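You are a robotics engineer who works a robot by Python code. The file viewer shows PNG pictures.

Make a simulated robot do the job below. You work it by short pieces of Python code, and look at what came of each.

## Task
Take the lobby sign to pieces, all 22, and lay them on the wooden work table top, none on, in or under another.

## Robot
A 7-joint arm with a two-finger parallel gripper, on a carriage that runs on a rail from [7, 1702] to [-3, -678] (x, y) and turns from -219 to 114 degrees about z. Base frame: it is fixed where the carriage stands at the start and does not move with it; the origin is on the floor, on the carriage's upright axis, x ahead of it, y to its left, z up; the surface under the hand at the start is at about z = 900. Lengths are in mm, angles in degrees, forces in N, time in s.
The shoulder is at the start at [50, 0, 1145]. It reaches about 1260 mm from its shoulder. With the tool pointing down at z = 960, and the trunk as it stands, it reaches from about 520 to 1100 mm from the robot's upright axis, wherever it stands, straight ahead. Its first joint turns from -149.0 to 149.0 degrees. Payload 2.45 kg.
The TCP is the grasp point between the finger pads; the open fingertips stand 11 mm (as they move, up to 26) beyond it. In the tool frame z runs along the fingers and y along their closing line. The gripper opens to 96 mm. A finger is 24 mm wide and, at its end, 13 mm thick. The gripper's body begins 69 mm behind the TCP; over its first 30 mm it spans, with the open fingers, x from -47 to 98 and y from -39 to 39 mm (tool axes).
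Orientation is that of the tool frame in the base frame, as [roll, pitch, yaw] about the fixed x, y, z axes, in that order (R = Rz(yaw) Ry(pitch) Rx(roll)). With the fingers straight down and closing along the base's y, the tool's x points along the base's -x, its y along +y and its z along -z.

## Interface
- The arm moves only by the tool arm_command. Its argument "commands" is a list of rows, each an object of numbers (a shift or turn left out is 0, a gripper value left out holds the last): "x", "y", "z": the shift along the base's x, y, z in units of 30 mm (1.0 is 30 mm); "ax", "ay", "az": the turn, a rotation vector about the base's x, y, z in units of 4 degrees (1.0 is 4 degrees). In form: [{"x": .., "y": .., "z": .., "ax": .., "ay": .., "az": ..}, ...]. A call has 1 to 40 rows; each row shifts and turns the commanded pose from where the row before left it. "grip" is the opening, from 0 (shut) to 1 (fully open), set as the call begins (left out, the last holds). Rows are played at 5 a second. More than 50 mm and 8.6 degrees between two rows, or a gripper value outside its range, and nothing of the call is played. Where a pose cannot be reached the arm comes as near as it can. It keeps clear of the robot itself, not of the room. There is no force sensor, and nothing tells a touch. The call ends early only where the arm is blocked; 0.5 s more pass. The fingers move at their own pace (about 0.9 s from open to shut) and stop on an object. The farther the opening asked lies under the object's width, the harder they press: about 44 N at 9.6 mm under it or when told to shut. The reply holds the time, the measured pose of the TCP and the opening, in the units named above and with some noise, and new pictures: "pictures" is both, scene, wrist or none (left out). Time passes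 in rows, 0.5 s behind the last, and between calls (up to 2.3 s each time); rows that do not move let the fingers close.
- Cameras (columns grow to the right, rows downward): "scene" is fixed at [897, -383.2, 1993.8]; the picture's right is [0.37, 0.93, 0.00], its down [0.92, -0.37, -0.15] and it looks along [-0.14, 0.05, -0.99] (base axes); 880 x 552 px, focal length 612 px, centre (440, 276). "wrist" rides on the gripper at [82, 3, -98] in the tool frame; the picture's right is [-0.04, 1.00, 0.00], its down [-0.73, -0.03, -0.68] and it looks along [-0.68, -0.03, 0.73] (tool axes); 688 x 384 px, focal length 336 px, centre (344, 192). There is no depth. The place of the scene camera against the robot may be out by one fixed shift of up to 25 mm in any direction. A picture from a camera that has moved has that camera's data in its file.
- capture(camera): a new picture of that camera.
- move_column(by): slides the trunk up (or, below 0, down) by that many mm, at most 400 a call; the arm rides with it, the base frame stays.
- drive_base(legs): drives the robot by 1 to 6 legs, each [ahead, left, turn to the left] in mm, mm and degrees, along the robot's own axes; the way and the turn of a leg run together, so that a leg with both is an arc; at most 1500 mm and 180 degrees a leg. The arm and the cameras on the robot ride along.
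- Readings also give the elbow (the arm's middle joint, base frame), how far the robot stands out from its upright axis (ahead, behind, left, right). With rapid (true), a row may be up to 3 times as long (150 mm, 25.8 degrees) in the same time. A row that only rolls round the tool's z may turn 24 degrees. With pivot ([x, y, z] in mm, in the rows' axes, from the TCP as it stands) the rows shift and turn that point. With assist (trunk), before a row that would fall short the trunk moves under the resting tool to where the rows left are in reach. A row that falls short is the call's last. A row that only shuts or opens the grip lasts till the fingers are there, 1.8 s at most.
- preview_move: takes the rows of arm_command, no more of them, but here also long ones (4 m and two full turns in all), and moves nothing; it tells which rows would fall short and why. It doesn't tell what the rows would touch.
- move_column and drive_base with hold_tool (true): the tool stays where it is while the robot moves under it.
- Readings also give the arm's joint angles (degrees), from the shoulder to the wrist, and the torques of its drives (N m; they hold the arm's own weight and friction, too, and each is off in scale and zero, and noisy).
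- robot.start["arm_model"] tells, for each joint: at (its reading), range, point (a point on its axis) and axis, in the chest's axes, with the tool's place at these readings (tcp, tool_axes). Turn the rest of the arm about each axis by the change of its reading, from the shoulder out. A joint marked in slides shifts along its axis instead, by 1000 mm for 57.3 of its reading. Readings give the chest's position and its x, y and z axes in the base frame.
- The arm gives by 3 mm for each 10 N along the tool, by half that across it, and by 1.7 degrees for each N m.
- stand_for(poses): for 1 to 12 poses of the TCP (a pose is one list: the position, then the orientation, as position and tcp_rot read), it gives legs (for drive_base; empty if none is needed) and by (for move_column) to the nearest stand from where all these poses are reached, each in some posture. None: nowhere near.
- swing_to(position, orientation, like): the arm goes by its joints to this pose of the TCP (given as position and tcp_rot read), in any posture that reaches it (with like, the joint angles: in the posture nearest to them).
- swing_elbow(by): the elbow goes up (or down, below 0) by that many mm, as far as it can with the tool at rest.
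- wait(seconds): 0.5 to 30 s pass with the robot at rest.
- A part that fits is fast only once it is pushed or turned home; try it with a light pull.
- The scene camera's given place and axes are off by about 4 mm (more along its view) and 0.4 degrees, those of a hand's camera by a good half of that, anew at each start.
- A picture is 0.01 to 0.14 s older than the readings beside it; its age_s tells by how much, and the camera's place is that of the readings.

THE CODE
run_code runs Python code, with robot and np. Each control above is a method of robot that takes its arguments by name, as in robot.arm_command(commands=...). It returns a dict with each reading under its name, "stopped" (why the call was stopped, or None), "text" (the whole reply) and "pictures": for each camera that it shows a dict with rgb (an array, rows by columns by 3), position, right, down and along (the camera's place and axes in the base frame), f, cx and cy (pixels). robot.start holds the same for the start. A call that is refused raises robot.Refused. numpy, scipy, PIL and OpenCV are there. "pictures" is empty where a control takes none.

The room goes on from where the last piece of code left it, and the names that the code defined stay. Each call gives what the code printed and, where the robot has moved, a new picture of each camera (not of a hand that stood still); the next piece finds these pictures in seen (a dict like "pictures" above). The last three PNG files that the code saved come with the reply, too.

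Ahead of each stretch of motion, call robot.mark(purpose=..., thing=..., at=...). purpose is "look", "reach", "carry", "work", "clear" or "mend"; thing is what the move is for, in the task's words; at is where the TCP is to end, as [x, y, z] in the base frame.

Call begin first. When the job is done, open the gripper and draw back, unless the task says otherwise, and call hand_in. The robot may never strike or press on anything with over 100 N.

Request:
begin()

```text
The code runs in /workdir/runs/start0.
t: 0.0
position: [758.8, 50.4, 1141.2]
tcp_rot: [180.0, 0.0, -180.0]
grip_width: 95.7
joint angles: [-4.0, 106.6, 8.1, 8.1, 0.0, -106.6, 4.0]
joint torques: [-0.15, 28.73, 16.42, 7.93, 0.15, 0.36, 0.09]
elbow: [664.7, 42.6, 1326.8]
trunk travel left (down, up): [-650.0, 60.0]
robot x, y, heading: [1.6, 2.1, 0.1]
stands out: [806.0, 218.0, 1912.0, 889.0]
chest position: [-0.3, 0.3, 1144.9]
chest axes: [[1.0, 0.0, 0.0], [0.0, 1.0, 0.0], [0.0, 0.0, 1.0]]
at 0 s; pictures: scene, wrist
```

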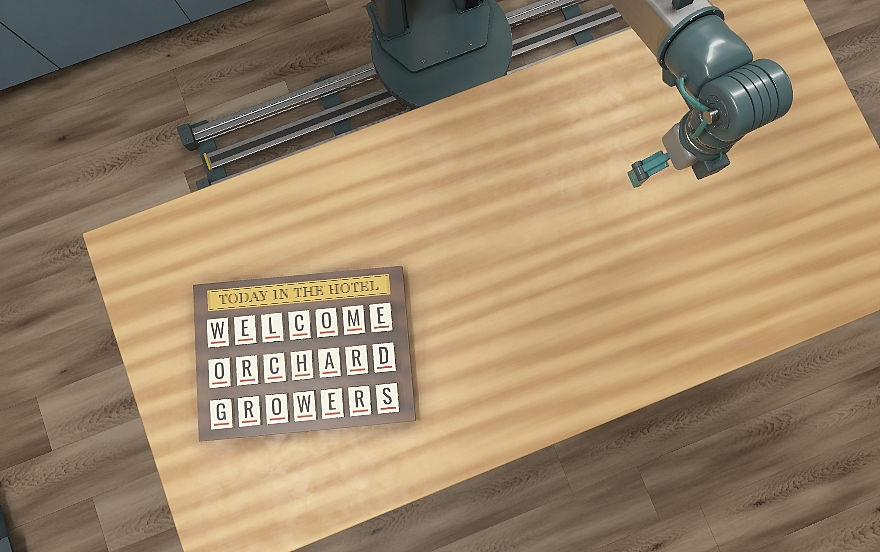

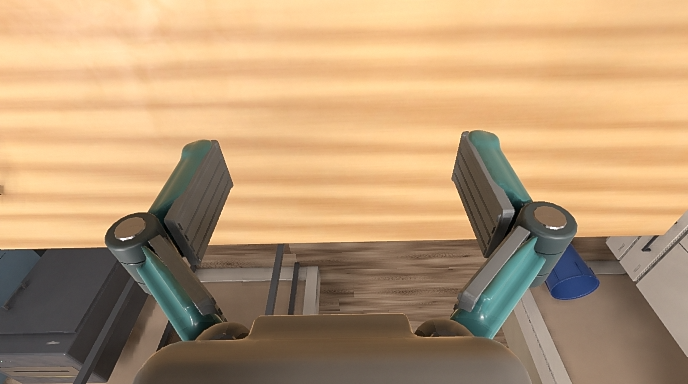

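```python
import numpy as np, cv2
from PIL import Image
s=robot.start
for k,v in s.items():
    if k not in('pictures',): print(k, v)
for k,v in s['pictures'].items():
    print(k,{a:b for a,b in v.items() if a!='rgb'})
sc=s['pictures']['scene']
im=Image.fromarray(sc['rgb']).crop((170,245,440,465)).resize((1350,1100),Image.LANCZOS); im.save('a.png')
```

```text
stopped None
text t: 0.0
position: [758.8, 50.4, 1141.2]
tcp_rot: [180.0, 0.0, -180.0]
grip_width: 95.7
joint angles: [-4.0, 106.6, 8.1, 8.1, 0.0, -106.6, 4.0]
joint torques: [-0.15, 28.73, 16.42, 7.93, 0.15, 0.36, 0.09]
elbow: [664.7, 42.6, 1326.8]
trunk travel left (down, up): [-650.0, 60.0]
robot x, y, heading: [1.6, 2.1, 0.1]
stands out: [806.0, 218.0, 1912.0, 889.0]
chest position: [-0.3, 0.3, 1144.9]
chest axes: [[1.0, 0.0, 0.0], [0.0, 1.0, 0.0], [0.0, 0.0, 1.0]]
t 0.0
position [758.8, 50.4, 1141.2]
tcp_rot [180.0, 0.0, -180.0]
grip_width 95.7
joint angles [-4.0, 106.6, 8.1, 8.1, 0.0, -106.6, 4.0]
joint torques [-0.15, 28.73, 16.42, 7.93, 0.15, 0.36, 0.09]
elbow [664.7, 42.6, 1326.8]
trunk travel left (down, up) [-650.0, 60.0]
robot x, y, heading [1.6, 2.1, 0.1]
stands out [806.0, 218.0, 1912.0, 889.0]
chest position [-0.3, 0.3, 1144.9]
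chest axes [[1.0, 0.0, 0.0], [0.0, 1.0, 0.0], [0.0, 0.0, 1.0]]
arm_model {'at': [-4.01, 106.64, 8.08, 8.08, 0.0, -106.64, 4.02], 'range': [[-147.0, 147.0], [38.0, 138.0], [0.0, 17.0], [0.0, 17.0], [-164.0, 164.0], [-115.0, 115.0], [-172.0, 172.0]], 'point': [[50.0, 0.0, -130.0], [50.0, 0.0, 0.0], [509.8, 32.3, 137.7], [663.7, 43.1, 183.8], [663.7, 43.1, 183.8], [759.3, 49.8, 212.5], [759.3, 49.8, 147.5]], 'axis': [[0.0, 0.0, -1.0], [0.07, -0.9975, 0.0], [0.9558, 0.0671, 0.2863], [0.9558, 0.0671, 0.2863], [0.9558, 0.0671, 0.2863], [0.07, -0.9975, 0.0], [-0.0001, 0.0, -1.0]], 'slides': [False, False, True, True, False, False, False], 'tcp': [759.3, 49.8, -4.1], 'tool_axes': [[-1.0, 0.0001, 0.0001], [0.0001, 1.0, 0.0], [-0.0001, 0.0, -1.0]]}
scene {'position': array([ 897. , -383.2, 1993.8]), 'right': array([0.3703, 0.9289, 0.    ]), 'down': array([ 0.9189, -0.3663, -0.1467]), 'along': array([-0.1362,  0.0543, -0.9892]), 'f': 612.3, 'cx': 440.0, 'cy': 276.0, 'age_s': 0.029}
wrist {'position': array([ 678.7,   52.8, 1238.6]), 'right': array([ 4.000e-02,  9.992e-01, -5.000e-04]), 'down': array([ 0.733 , -0.0289,  0.6796]), 'along': array([ 0.679 , -0.0276, -0.7336]), 'f': 336.3, 'cx': 344.0, 'cy': 192.0, 'age_s': 0.017}
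at 0 s; pictures: a.png
```

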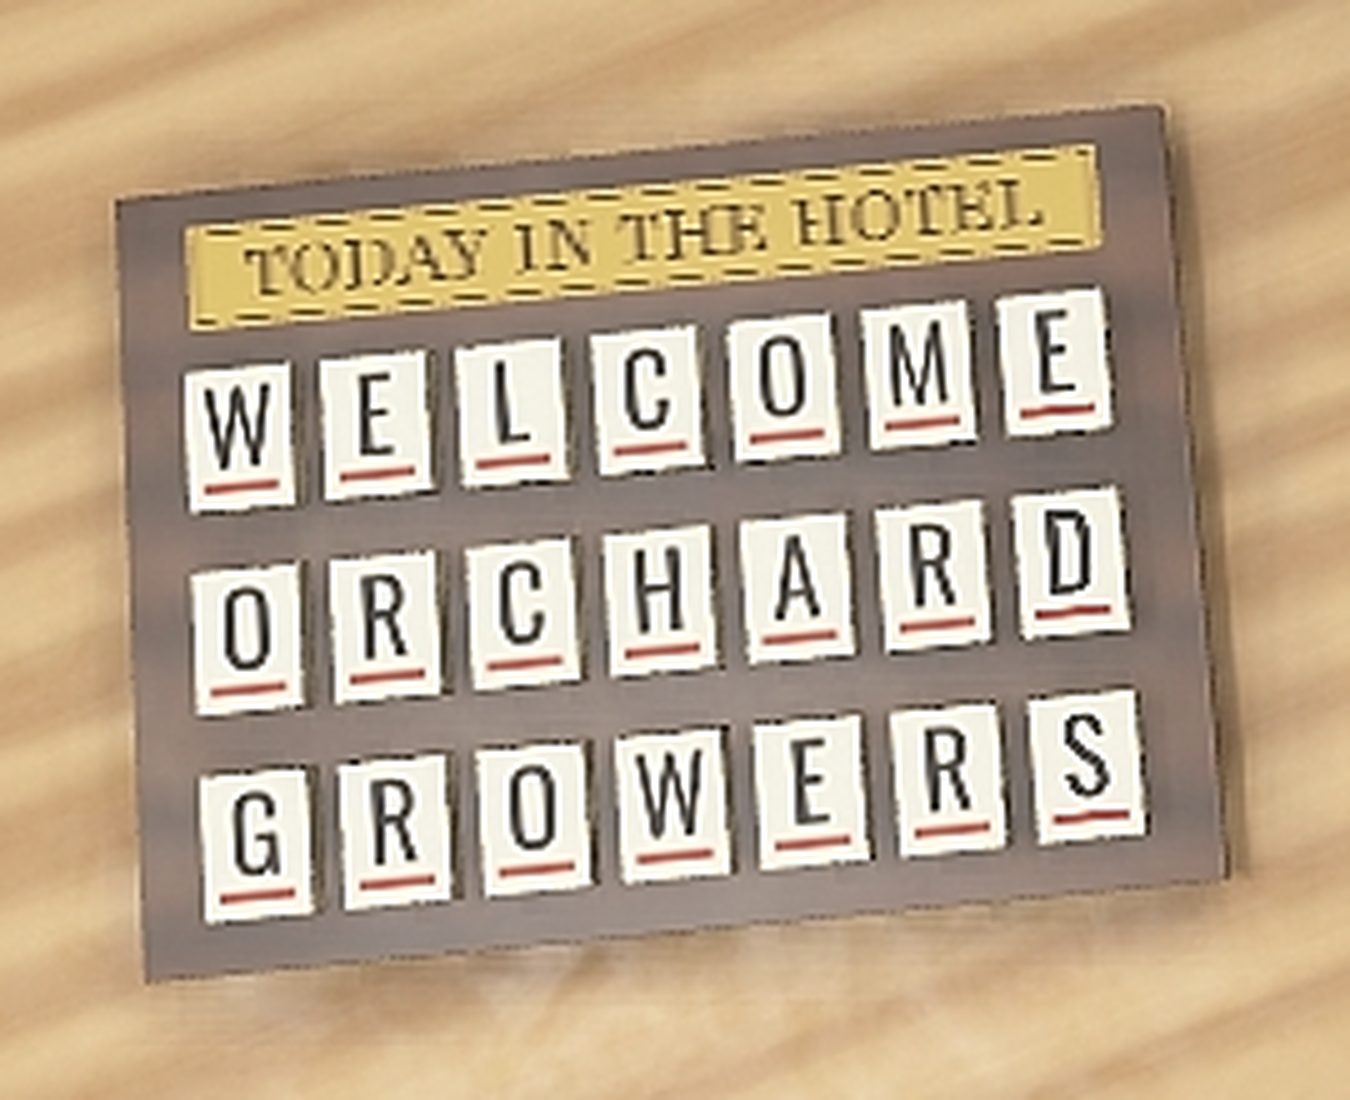

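```python
def ray(c,u,v):
    d=c['along']+c['right']*(u-c['cx'])/c['f']+c['down']*(v-c['cy'])/c['f']; return d
def bp(c,u,v,z):
    d=ray(c,u,v); p=c['position']; return p+d*(z-p[2])/d[2]
def proj(c,P):
    d=np.asarray(P,float)-c['position']; w=d@c['along']
    return np.stack([c['cx']+c['f']*(d@c['right'])/w, c['cy']+c['f']*(d@c['down'])/w],-1)
sc0=sc
np.set_printoptions(precision=1,suppress=True,linewidth=150)
for n,(u,v) in dict(TL=(83,233),bottom=(184,551),near=(290,551),R=(879,311),top=(804,0),tr=(879,150),edge=(630,28)).items(): print(n,bp(sc,u,v,900))
for (u,v) in [(115,200),(1163,104),(1230,877),(146,983)]: print('board',bp(sc,170+u/5-.5,245+v/5-.5,915))
rgb=sc['rgb'].astype(int)
m=((rgb[...,2]>185)&(rgb[...,1]>200)).astype(np.uint8)
m[:295]=0;m[440:]=0;m[:,:195]=0;m[:,410:]=0
cs,_=cv2.findContours(m,cv2.RETR_EXTERNAL,cv2.CHAIN_APPROX_NONE)
for c in cs:
    if cv2.contourArea(c)<150: continue
    P=np.array([bp(sc,u,v,925)[:2] for u,v in c[:,0]]).astype(np.float32)
    print(np.round(cv2.minAreaRect(P)[0],1),np.round(cv2.minAreaRect(P)[1],1),round(cv2.minAreaRect(P)[2],1))
Image.fromarray(sc['rgb']).crop((340,255,430,440)).resize((720,1480),Image.BICUBIC).save('a.png')
Image.fromarray(s['pictures']['wrist']['rgb']).resize((1376,768),Image.BICUBIC).save('b.png')
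```

```text
TL [ 431.5 -898.9  900. ]
bottom [1023.1 -900.1  900. ]
near [1089.6 -733.4  900. ]
R [1096.4  383.6  900. ]
top [505.6 531.1 900. ]
tr [828.8 524.3 900. ]
edge [434.1 194.3 900. ]
board [ 599.7 -738.3  915. ]
board [ 705.5 -379.7  915. ]
board [ 965.4 -455.9  915. ]
board [ 861.  -813.7  915. ]
[ 831.9 -760.3] [36.2 48.3] 73.9
[ 845.1 -714.6] [35.9 48.1] 74.5
[ 858.5 -669.3] [36.  48.5] 74.2
[ 872.1 -623.7] [36.2 48.3] 73.4
[ 885.2 -578.4] [36.  48.1] 73.9
[ 898.7 -533. ] [36. 48.] 73.4
[ 912.2 -487.4] [36.1 48.1] 73.6
[ 764.9 -740.7] [36.1 48.2] 73.7
[ 778.4 -695.4] [36.1 48.1] 74.0
[ 791.8 -649.9] [36.1 48.1] 74.1
[ 805.  -604.2] [35.8 48.2] 73.2
[ 818.5 -558.8] [36.2 48. ] 73.4
[ 831.9 -513.4] [36.1 48. ] 74.1
[ 845.2 -467.7] [36.3 48.4] 74.0
[ 698.1 -721.3] [36.  48.5] 73.9
[ 711.3 -675.5] [36.1 48.3] 73.9
[ 725.  -630.3] [35.8 48.6] 74.5
[ 738.1 -584.6] [35.9 48.1] 74.6
[ 751.5 -539.2] [36.  48.4] 74.1
[ 765.1 -493.6] [36.1 48.2] 73.8
[ 778.7 -448.1] [36.2 48.3] 74.0
at 0 s; pictures: a.png, b.png
```

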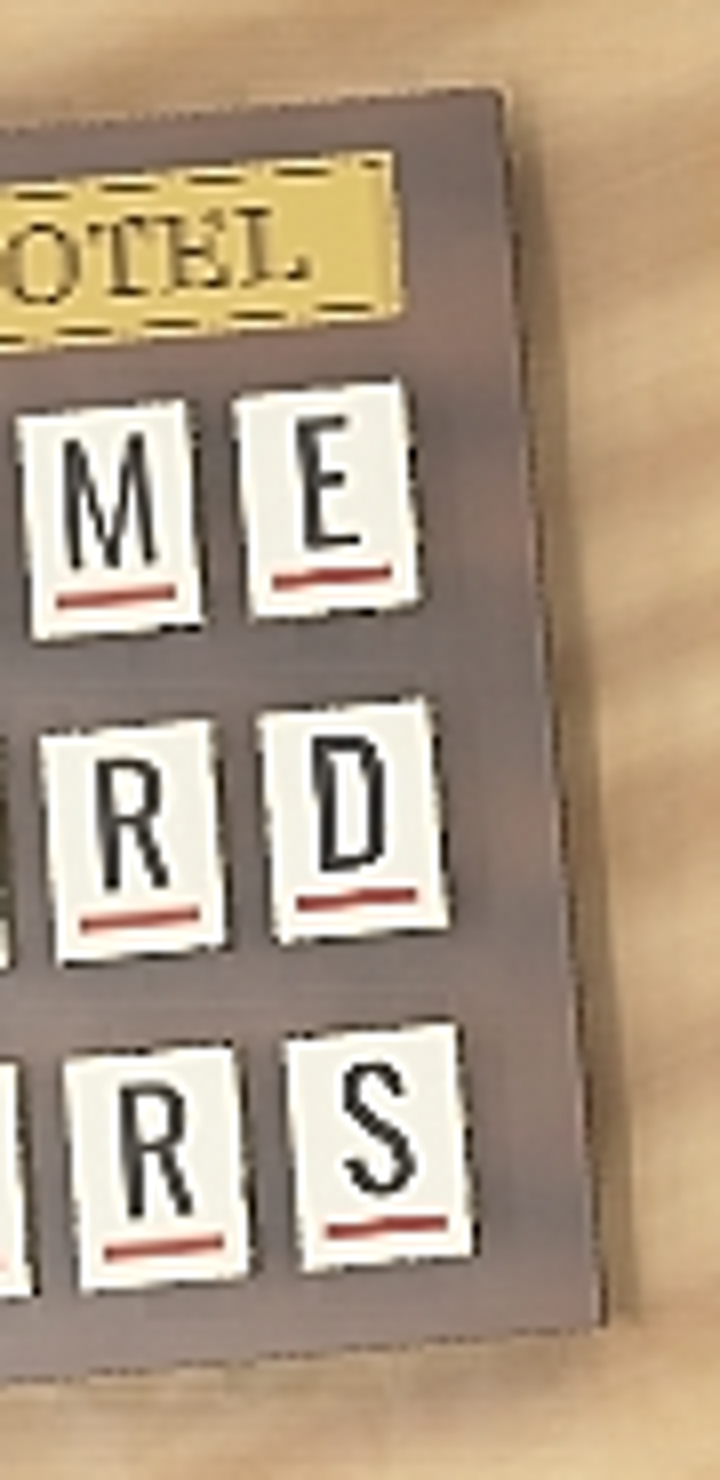

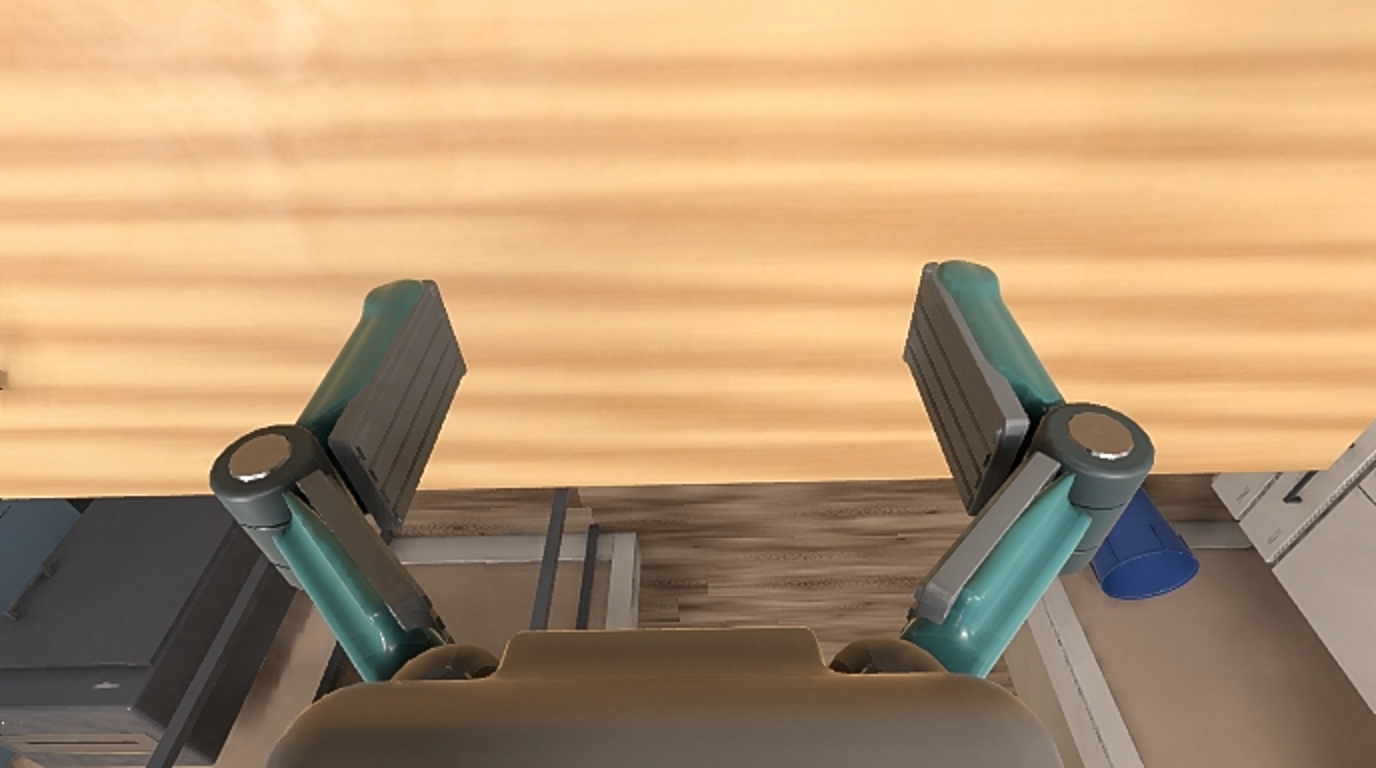

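```python
from scipy.spatial.transform import Rotation as Rot
print(robot.stand_for(poses=[[832,-760,920,180,0,73.8],[698,-721,920,180,0,73.8],[1000,0,920,180,0,73.8]])['text'])
robot.mark(purpose="reach",thing="letter tile of the lobby sign",at=[759,-300,1141])
r=robot.drive_base(legs=[[0,-350,0]])
print(r['text'])
w1=robot.capture(camera='wrist')['pictures']['wrist']
Image.fromarray(w1['rgb']).resize((1376,768),Image.BICUBIC).save('b.png')
```

```text
legs: [[-1.0, -230.2, 0.0]]
by: 0.0
t: 2.5
position: [757.9, -300.7, 1140.1]
tcp_rot: [180.0, 0.0, -180.0]
grip_width: 95.7
joint angles: [-4.0, 106.6, 8.1, 8.1, 0.0, -106.6, 4.0]
joint torques: [-0.16, 28.98, 16.3, 7.88, 0.18, 0.34, 0.11]
elbow: [661.8, -309.4, 1328.4]
trunk travel left (down, up): [-650.0, 60.0]
robot x, y, heading: [0.8, -347.9, 0.1]
stands out: [806.0, 219.0, 2262.0, 539.0]
chest position: [-2.0, -349.4, 1144.2]
chest axes: [[1.0, -0.0001, 0.0], [0.0001, 1.0, 0.0003], [0.0, -0.0003, 1.0]]
at 3 s; pictures: scene, wrist, b.png
```

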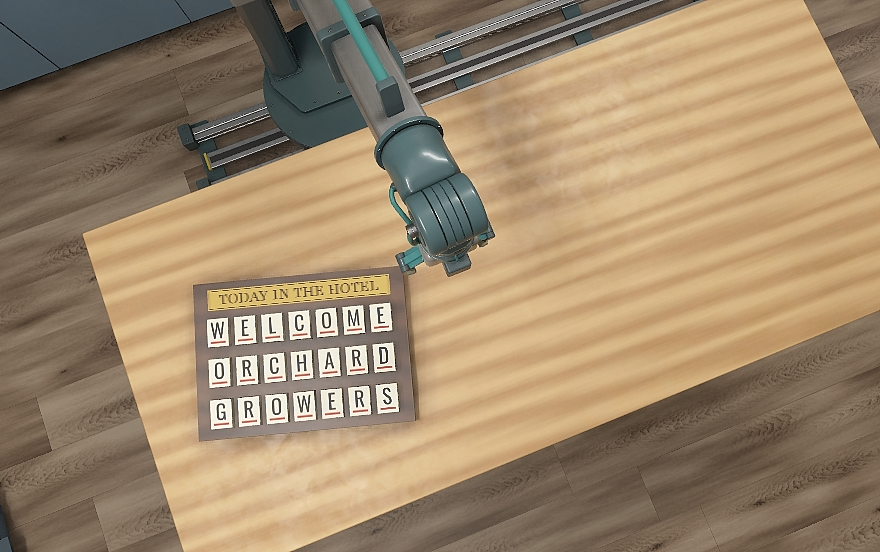

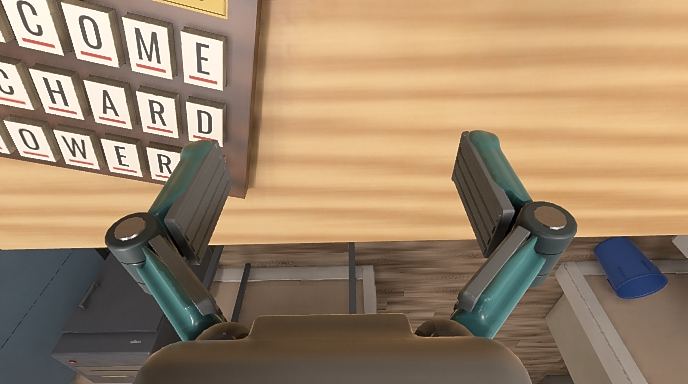

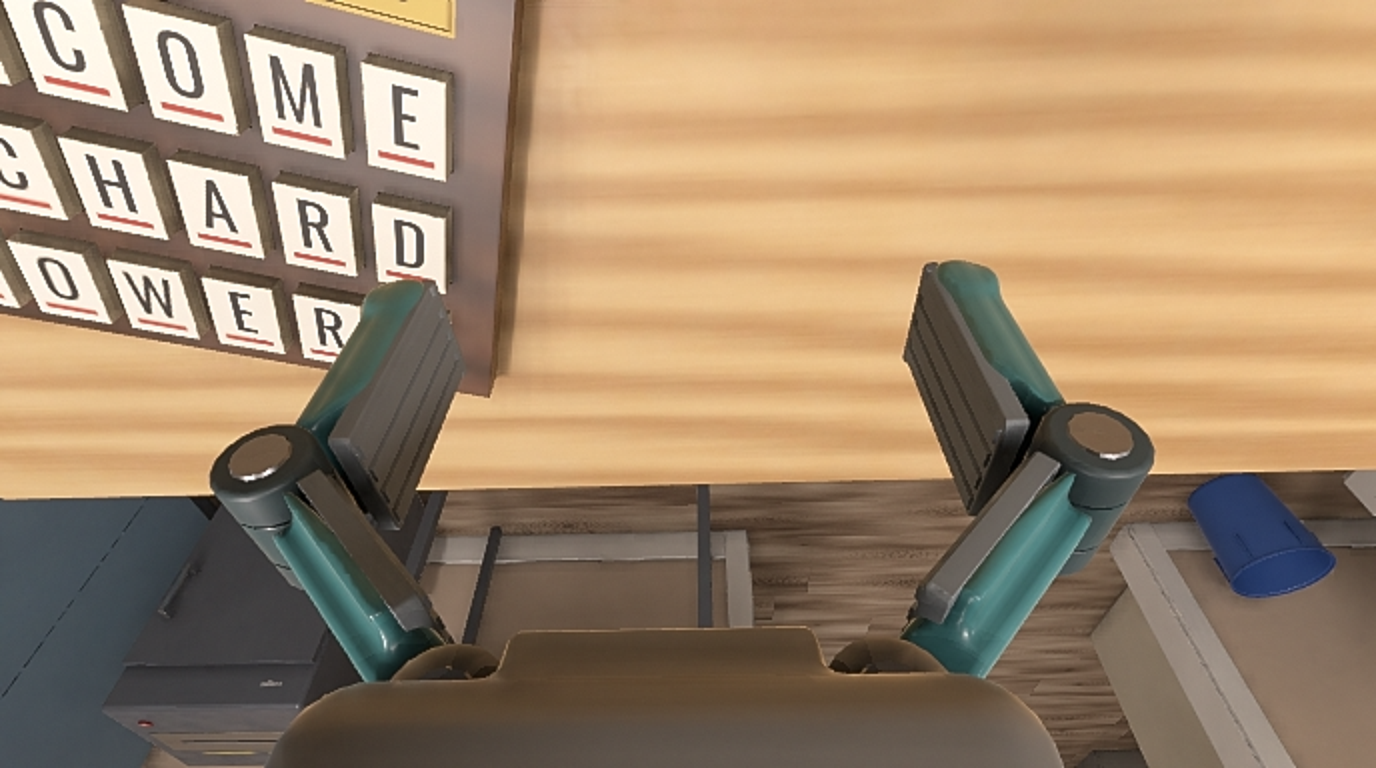

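```python
print({a:b for a,b in w1.items() if a!='rgb'})
Image.fromarray(w1['rgb']).crop((90,0,290,210)).resize((1200,1260),Image.BICUBIC).save('a.png')
rgb=w1['rgb'].astype(int)
m=((rgb[...,2]>190)&(rgb[...,1]>205)).astype(np.uint8)
m[200:]=0;m[:,240:]=0
cs,_=cv2.findContours(m,cv2.RETR_EXTERNAL,cv2.CHAIN_APPROX_NONE)
for z in (915,925,935):
  print(z)
  for c in cs:
    if cv2.contourArea(c)<400: continue
    P=np.array([bp(w1,u,v,z)[:2] for u,v in c[:,0]]).astype(np.float32)
    print(np.round(cv2.minAreaRect(P)[0],1),np.round(cv2.minAreaRect(P)[1],1),round(cv2.minAreaRect(P)[2],1))
```

```text
{'position': array([ 677.2, -296.2, 1240.5]), 'right': array([ 0.,  1., -0.]), 'down': array([ 0.7, -0. ,  0.7]), 'along': array([ 0.7, -0. , -0.7]), 'f': 336.3, 'cx': 344.0, 'cy': 192.0, 'age_s': 0.027}
915
[ 925.  -526.9] [36.9 49.7] 73.4
[ 911.3 -573.7] [37.7 49.9] 74.2
[ 897.5 -620.9] [37.5 49.8] 74.0
[ 883.6 -668.2] [37.2 49.8] 73.8
[ 869.9 -459.4] [37.2 50.4] 74.4
[ 856.  -506.6] [37.4 50. ] 73.9
[ 842.2 -553.9] [37.6 50. ] 73.9
[ 828.4 -601.1] [37.5 49.9] 74.0
[ 815.5 -645. ] [31.3 50.2] 72.8
[ 800.5 -439.2] [37.3 50.2] 73.9
[ 786.8 -486.5] [37.6 50.2] 74.0
[ 772.9 -533.7] [37.9 50.2] 73.7
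[ 760.  -581.4] [37.8 48.2] 74.0
925
[ 917.4 -519.9] [35.8 48.2] 73.4
[ 904.1 -565.2] [36.5 48.4] 74.2
[ 890.7 -610.9] [36.4 48.3] 74.0
[ 877.3 -656.8] [36.  48.3] 73.8
[ 864.  -454.4] [36.  48.8] 74.4
[ 850.5 -500.2] [36.2 48.5] 73.9
[ 837.1 -546. ] [36.4 48.4] 73.9
[ 823.7 -591.7] [36.4 48.4] 74.0
[ 811.2 -634.3] [30.4 48.6] 72.8
[ 796.8 -434.8] [36.2 48.7] 73.9
[ 783.4 -480.6] [36.5 48.7] 74.0
[ 770.  -526.4] [36.7 48.7] 73.7
[ 757.5 -572.6] [36.6 46.8] 74.0
935
[ 909.8 -512.8] [34.7 46.7] 73.4
[ 896.9 -556.7] [35.4 46.9] 74.2
[ 884.  -600.9] [35.2 46.8] 74.0
[ 871.  -645.3] [34.9 46.8] 73.8
[ 858.  -449.4] [34.9 47.3] 74.4
[ 845.  -493.7] [35.1 47. ] 73.9
[ 832.  -538.1] [35.3 46.9] 73.9
[ 819.1 -582.4] [35.2 46.9] 74.0
[ 807.  -623.6] [29.4 47.1] 72.8
[ 793.  -430.4] [35.  47.2] 73.9
[ 780.  -474.8] [35.3 47.1] 74.0
[ 767.  -519.1] [35.6 47.1] 73.7
[ 755.  -563.8] [35.5 45.3] 74.0
at 3 s; pictures: a.png
```

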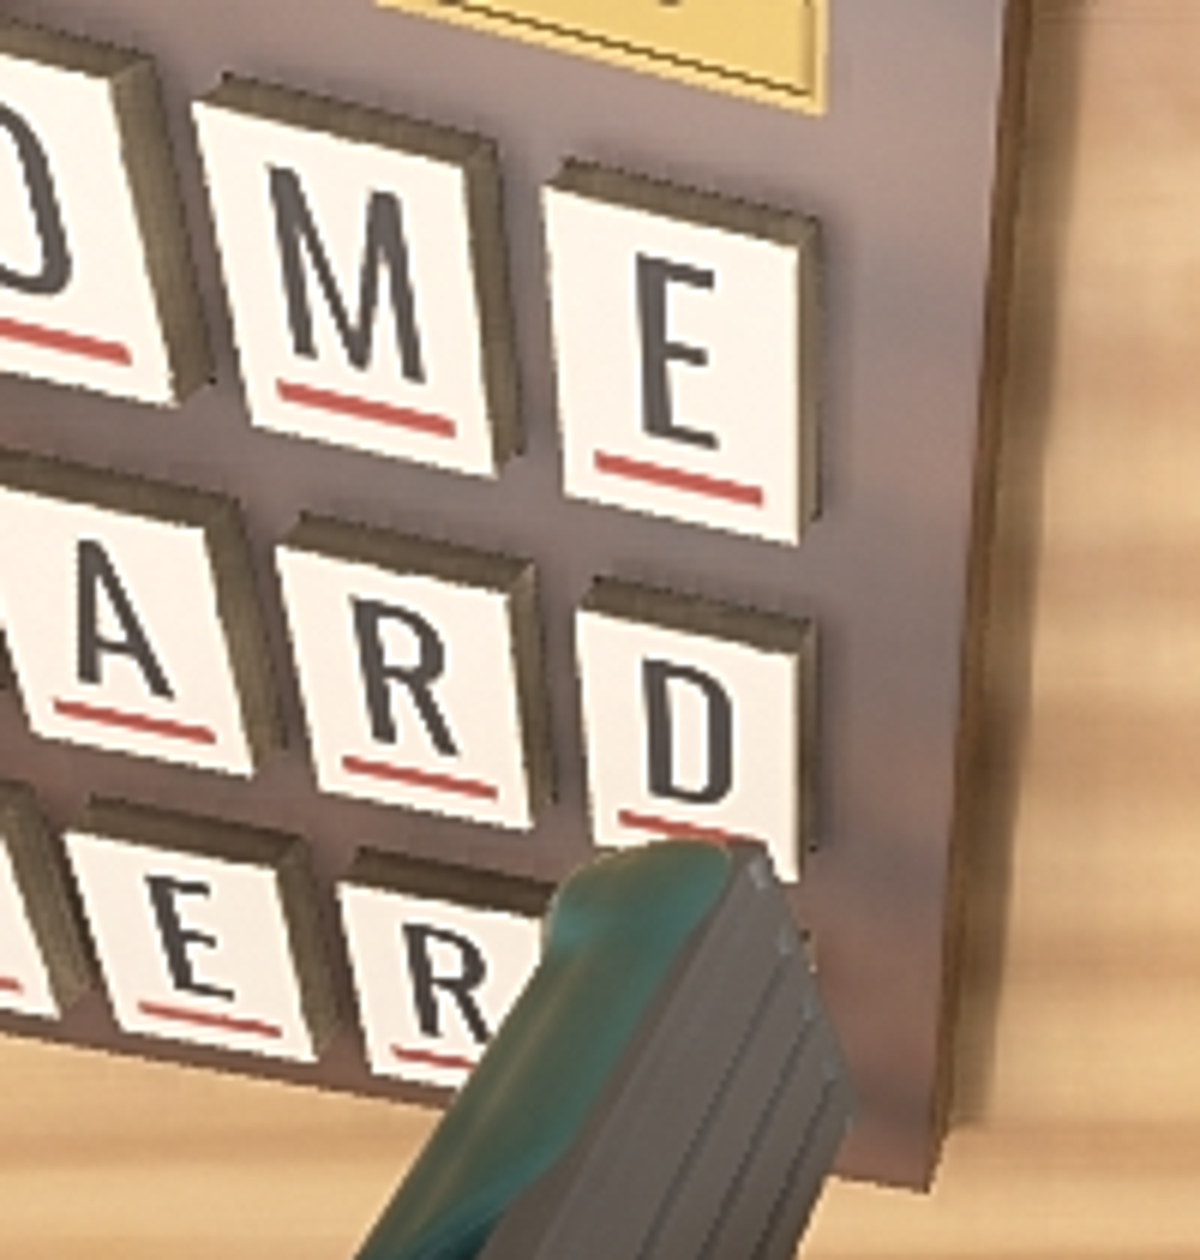

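```python
np.set_printoptions(precision=2,suppress=True,linewidth=150)
def Rof(r): return Rot.from_euler('xyz',r['tcp_rot'],degrees=True).as_matrix()
def cam_tool(c,r):
    R=Rof(r); p=np.array(r['position'])
    d=dict(c); d['position']=R.T@(c['position']-p)
    for k in('right','down','along'): d[k]=R.T@c[k]
    return d
ct=cam_tool(s['pictures']['wrist'],s); print({a:b for a,b in ct.items() if a!='rgb'})
def on_y(c,u,v,y):
    d=ray(c,u,v); p=c['position']; return p+d*(y-p[1])/d[1]
for (u,v,y) in [(435,282,-48),(467,370,-48),(924,265,48),(903,357,48)]: print(on_y(ct,u/2-.25,v/2-.25,y))
# vertical edges
def edge_h(c,top,bot,z):
    P=bp(c,*top,z); zs=np.arange(z-40,z,.1); q=proj(c,np.c_[np.tile(P[:2],(len(zs),1)),zs]); e=np.linalg.norm(q-bot,axis=1); return z-zs[e.argmin()],e.min()
f=lambda u,v:np.array([90+u/6-.5,v/6-.5])
for t,b in [((800,247),(822,220)),((542,188),(567,158)),((465,168),(497,140)),((507,597),(535,562)),((575,612),(597,578)),((190,102),(225,73))]: print(edge_h(w1,f(*t),f(*b),925))
print('board',edge_h(w1,f(930,1192),f(950,1130),912), bp(w1,*f(930,1192),912))

def path_rows(pts,yaws=None,vmax=45.,acc=20.,v0=None):
    pass
def rows_from(P,Y=None):
    P=np.asarray(P,float); rows=[]
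    for i in range(1,len(P)):
        d=(P[i]-P[i-1])/30; row=dict(x=float(d[0]),y=float(d[1]),z=float(d[2]))
        if Y is not None: row['az']=float((Y[i]-Y[i-1])/4)
        rows.append(row)
    return rows
cmd=np.array([758.0,-300.0,1141.0])
n=15
t=np.linspace(0,1,n+1); sm=np.r_[0,np.cumsum([.5,.85]+[1]*(n-4)+[.85,.5])]; sm/=sm[-1]
tgt=np.array([797,-435,1010.])
P=cmd+np.outer(sm,tgt-cmd); Y=-106.2*sm
rows=rows_from(P,Y); print(np.diff(Y))
print(robot.preview_move(commands=rows)['text'])
```

```text
{'position': array([ 80.1,   2.4, -97.4]), 'right': array([-0.04,  1.  ,  0.  ]), 'down': array([-0.73, -0.03, -0.68]), 'along': array([-0.68, -0.03,  0.73]), 'f': 336.3, 'cx': 344.0, 'cy': 192.0, 'age_s': 0.017}
[ 10.48 -48.     8.11]
[-11.92 -48.     8.5 ]
[ 1.71 48.   21.62]
[-23.16  48.    21.43]
(np.float64(12.299999999993702), np.float64(0.2107097844593205))
(np.float64(12.099999999993656), np.float64(0.8702724100847509))
(np.float64(12.799999999993815), np.float64(0.18050504517049815))
(np.float64(12.899999999993838), np.float64(0.10678553352403748))
(np.float64(11.89999999999361), np.float64(0.32067745716871027))
(np.float64(11.699999999993565), np.float64(1.0803397290697612))
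board (np.float64(20.899999999995657), np.float64(0.08527147268332815)) [ 986.24 -443.53  912.  ]
[-3.88 -6.59 -7.75 -7.75 -7.75 -7.75 -7.75 -7.75 -7.75 -7.75 -7.75 -7.75 -7.75 -6.59 -3.88]
every row is in reach
at 3 s; pictures: scene, wrist
```

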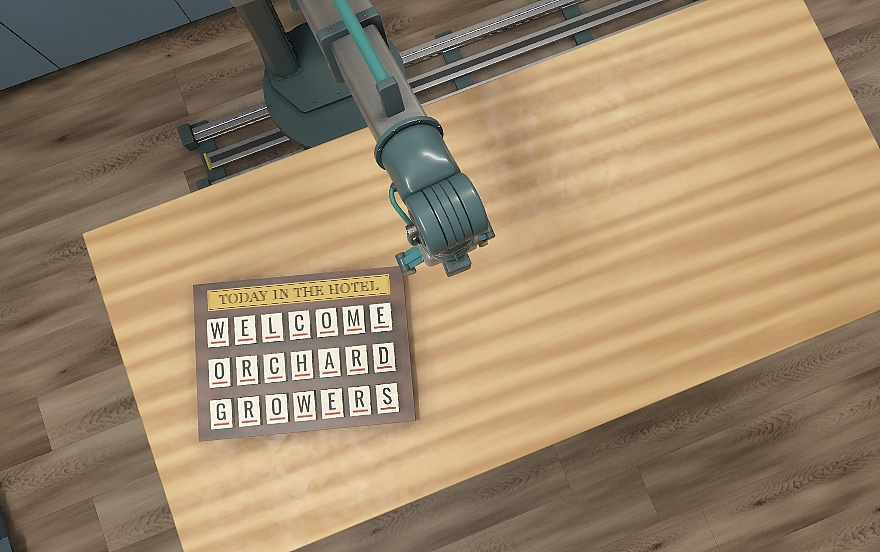

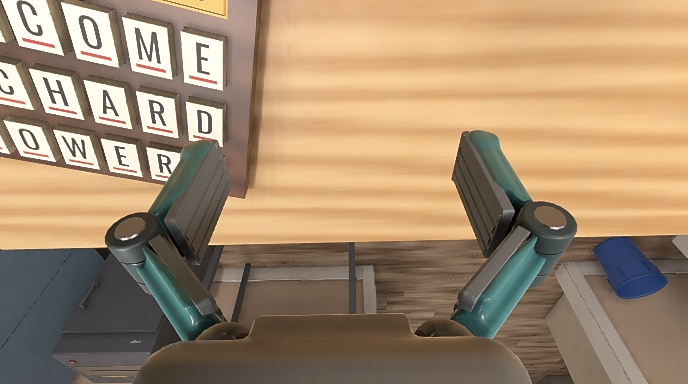

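```python
w1r=r
tgt=np.array([792,-431,1000.])
P=cmd+np.outer(sm,tgt-cmd); Y=-106.2*sm
robot.mark(purpose="reach",thing="letter tile E (WELCOME, last)",at=[792,-431,945])
r=robot.arm_command(commands=rows_from(P,Y),grip=0.60,pictures='wrist')
cmd=tgt.copy()
print(r['text'])
caps=[]
for i in range(4):
    c=robot.capture(camera='wrist'); caps.append(c)
    print({k:c[k] for k in c if k in('position','tcp_rot','grip_width','t')}, c['pictures']['wrist']['position'],c['pictures']['wrist']['along'])
w2=caps[-1]['pictures']['wrist']
Image.fromarray(w2['rgb']).resize((1376,768),Image.BICUBIC).save('b.png')
```

```text
t: 6.1
position: [791.7, -431.7, 1000.9]
tcp_rot: [-179.9, -0.2, 73.7]
grip_width: 57.9
joint angles: [6.3, 95.5, 8.4, 8.4, 0.2, -95.6, 99.8]
joint torques: [0.82, 29.94, 5.51, 3.33, 0.15, 0.4, 0.2]
elbow: [692.8, -423.3, 1208.1]
joints allow a turn about the tool's z of: [70.0, -270.0]
trunk travel left (down, up): [-650.0, 60.0]
robot x, y, heading: [-1.0, -347.4, -0.1]
stands out: [843.0, 219.0, 2262.0, 539.0]
chest position: [-2.0, -349.5, 1144.2]
chest axes: [[1.0, 0.0, 0.0], [0.0, 1.0, 0.0], [0.0, 0.0, 1.0]]
{} [ 820.  -352.7 1099.6] [-0.21 -0.64 -0.73]
{} [ 820.  -352.7 1099.6] [-0.21 -0.64 -0.73]
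{} [ 820.  -352.7 1099.6] [-0.21 -0.64 -0.73]
{} [ 820.  -352.7 1099.6] [-0.21 -0.64 -0.73]
at 6 s; pictures: scene, wrist, b.png
```

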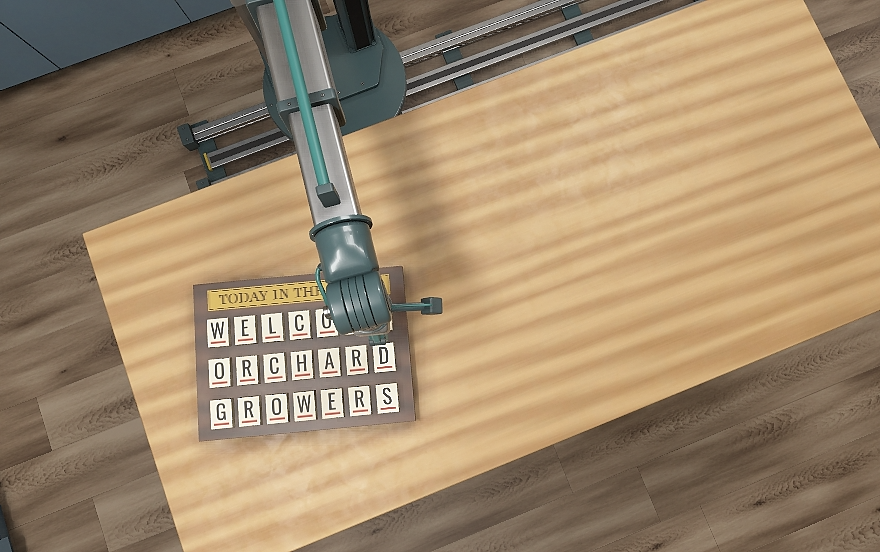

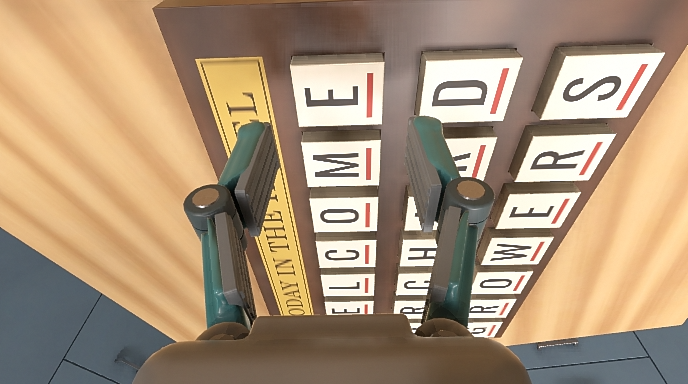

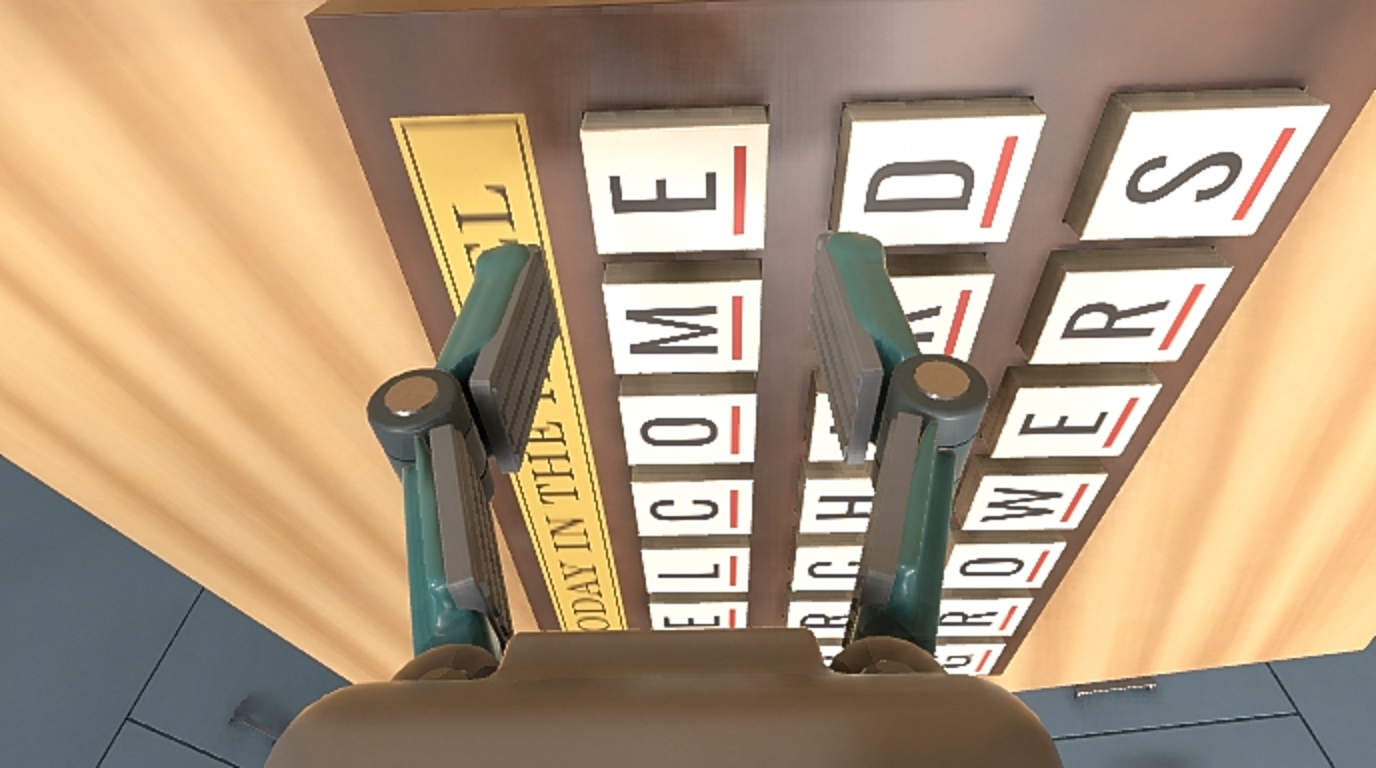

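```python
w2r=r
def quad(rgb,seed,thr=(185,200)):
    g=rgb.astype(float)
    m=((g[...,2]>thr[0])&(g[...,1]>thr[1])).astype(np.uint8)
    cs,_=cv2.findContours(m,cv2.RETR_EXTERNAL,cv2.CHAIN_APPROX_NONE)
    out=[]
    for c in cs:
        if cv2.pointPolygonTest(c,(float(seed[0]),float(seed[1])),False)>=0:
            h=cv2.convexHull(c)
            for e in np.arange(1,10,.5):
                a=cv2.approxPolyDP(h,e,True)
                if len(a)<=4: break
            if len(a)!=4: return None
            a=a[:,0].astype(float); cen=a.mean(0); lines=[]
            from scipy.ndimage import map_coordinates
            B=g[...,2]
            for i in range(4):
                p,q=a[i],a[(i+1)%4]; d=(q-p)/np.linalg.norm(q-p); nn=np.array([-d[1],d[0]])
                if nn@(p-cen)<0: nn=-nn
                pts=[]
                for t in np.linspace(.15,.85,20):
                    b=p+t*(q-p); ss=np.arange(-2.5,3.01,.1); L=b+np.outer(ss,nn)
                    v=map_coordinates(B,[L[:,1],L[:,0]],order=1); mid=(v[:12].max()+v[-12:].min())/2
                    k=np.where((v[:-1]>=mid)&(v[1:]<mid))[0]
                    if len(k): pts.append(L[k[-1]])
                pts=np.array(pts,np.float32); l=cv2.fitLine(pts,cv2.DIST_HUBER,0,.01,.01).ravel(); lines.append(l)
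            C=[]
            for i in range(4):
                l1,l2=lines[i-1],lines[i]
                t=np.linalg.solve(np.c_[l1[:2],-l2[:2]],l2[2:]-l1[2:]); C.append(l1[2:]+t[0]*l1[:2])
            return np.array(C)+0.5   # pixel-edge coordinates
# (row, col) with col 0 at the +y end
seeds1={(0,0):(203,60),(0,1):(150,48),(0,2):(92,35),(1,1):(158,113),(1,2):(108,103),(1,3):(57,92),(2,2):(122,158),(2,3):(77,150),(2,4):(32,140)}
seeds2={(0,0):(335,92),(0,1):(340,163),(0,2):(343,214),(2,0):(600,85),(2,1):(562,158),(2,2):(540,210),(0,3):(345,254)}
obs=[]
def frame(yaw):
    a=np.radians(yaw); return np.array([np.cos(a),np.sin(a),0]),np.array([np.sin(a),-np.cos(a),0])  # along row (+y-ish), across rows (+x-ish)
for c,rr,seeds,nm in((w1,w1r,seeds1,0),(w2,w2r,seeds2,1)):
    for k,sd in seeds.items():
        Q=quad(c['rgb'],sd)
        if Q is None: print('no',k);continue
        W=np.array([bp(c,u,v,933) for u,v in Q]); ea,eb=frame(73.7); cen=W.mean(0)
        print(nm,k,cen,np.ptp(W@ea),np.ptp(W@eb))
        for q,w in zip(Q,W): obs.append((nm,k,np.sign((w-cen)@ea),np.sign((w-cen)@eb),q))
for c,rr in((s['pictures']['wrist'],s),(w1,w1r),(w2,w2r)):
    ct=cam_tool(c,rr); print(ct['position'],ct['right'].round(4).tolist(),ct['along'].round(4).tolist())
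Image.fromarray(w2['rgb']).crop((220,100,460,250)).resize((1440,900),Image.BICUBIC).save('a.png')
Image.fromarray(w1['rgb']).crop((180,115,520,215)).resize((1700,500),Image.BICUBIC).save('b.png')
Image.fromarray(s['pictures']['wrist']['rgb']).crop((180,115,520,215)).resize((1700,500),Image.BICUBIC).save('c.png')
```

```text
0 (0, 0) [ 794.27 -430.91  933.  ] 35.768913885182315 47.88812735600311
0 (0, 1) [ 781.17 -475.71  933.  ] 35.691804738234794 47.730391091920865
0 (0, 2) [ 768.11 -520.49  933.  ] 35.99032108255631 47.80557544626072
0 (1, 1) [ 846.79 -494.67  933.  ] 35.96935355822612 47.587591371879626
0 (1, 2) [ 833.66 -539.42  933.  ] 35.79618710044241 47.75700269156266
0 (1, 3) [ 820.6  -584.15  933.  ] 35.89527539200742 47.68936292471756
0 (2, 2) [ 899.16 -558.4   933.  ] 35.83607334388722 47.61204127843075
0 (2, 3) [ 886.05 -602.97  933.  ] 36.061135457789305 47.745346088505016
0 (2, 4) [ 872.94 -647.6   933.  ] 35.811587570973984 47.66067006577816
1 (0, 0) [ 790.42 -431.87  933.  ] 35.68832209251309 47.19526014952112
1 (0, 1) [ 777.48 -476.3   933.  ] 35.74658089454525 47.51342833062449
1 (0, 2) [ 764.52 -520.64  933.  ] 35.958746198995755 47.36539978586973
1 (2, 0) [ 921.19 -470.35  933.  ] 35.713789287242776 47.65803484295964
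1 (2, 1) [ 908.15 -514.87  933.  ] 35.949942069604646 47.587674402072594
1 (2, 2) [ 895.1 -559.4  933. ] 35.79928989647681 47.57003496641835
1 (0, 3) [ 751.61 -564.99  933.  ] 36.2921989750522 47.797527412521845
[ 80.1   2.4 -97.4] [-0.04, 0.9992, 0.0005] [-0.679, -0.0276, 0.7336]
[  80.7    4.5 -100.4] [-0.0403, 0.9992, 0.0005] [-0.6778, -0.0277, 0.7347]
[ 84.11   4.82 -98.42] [-0.036, 0.9993, -0.0001] [-0.6801, -0.0245, 0.7327]
at 6 s; pictures: a.png, b.png, c.png
```

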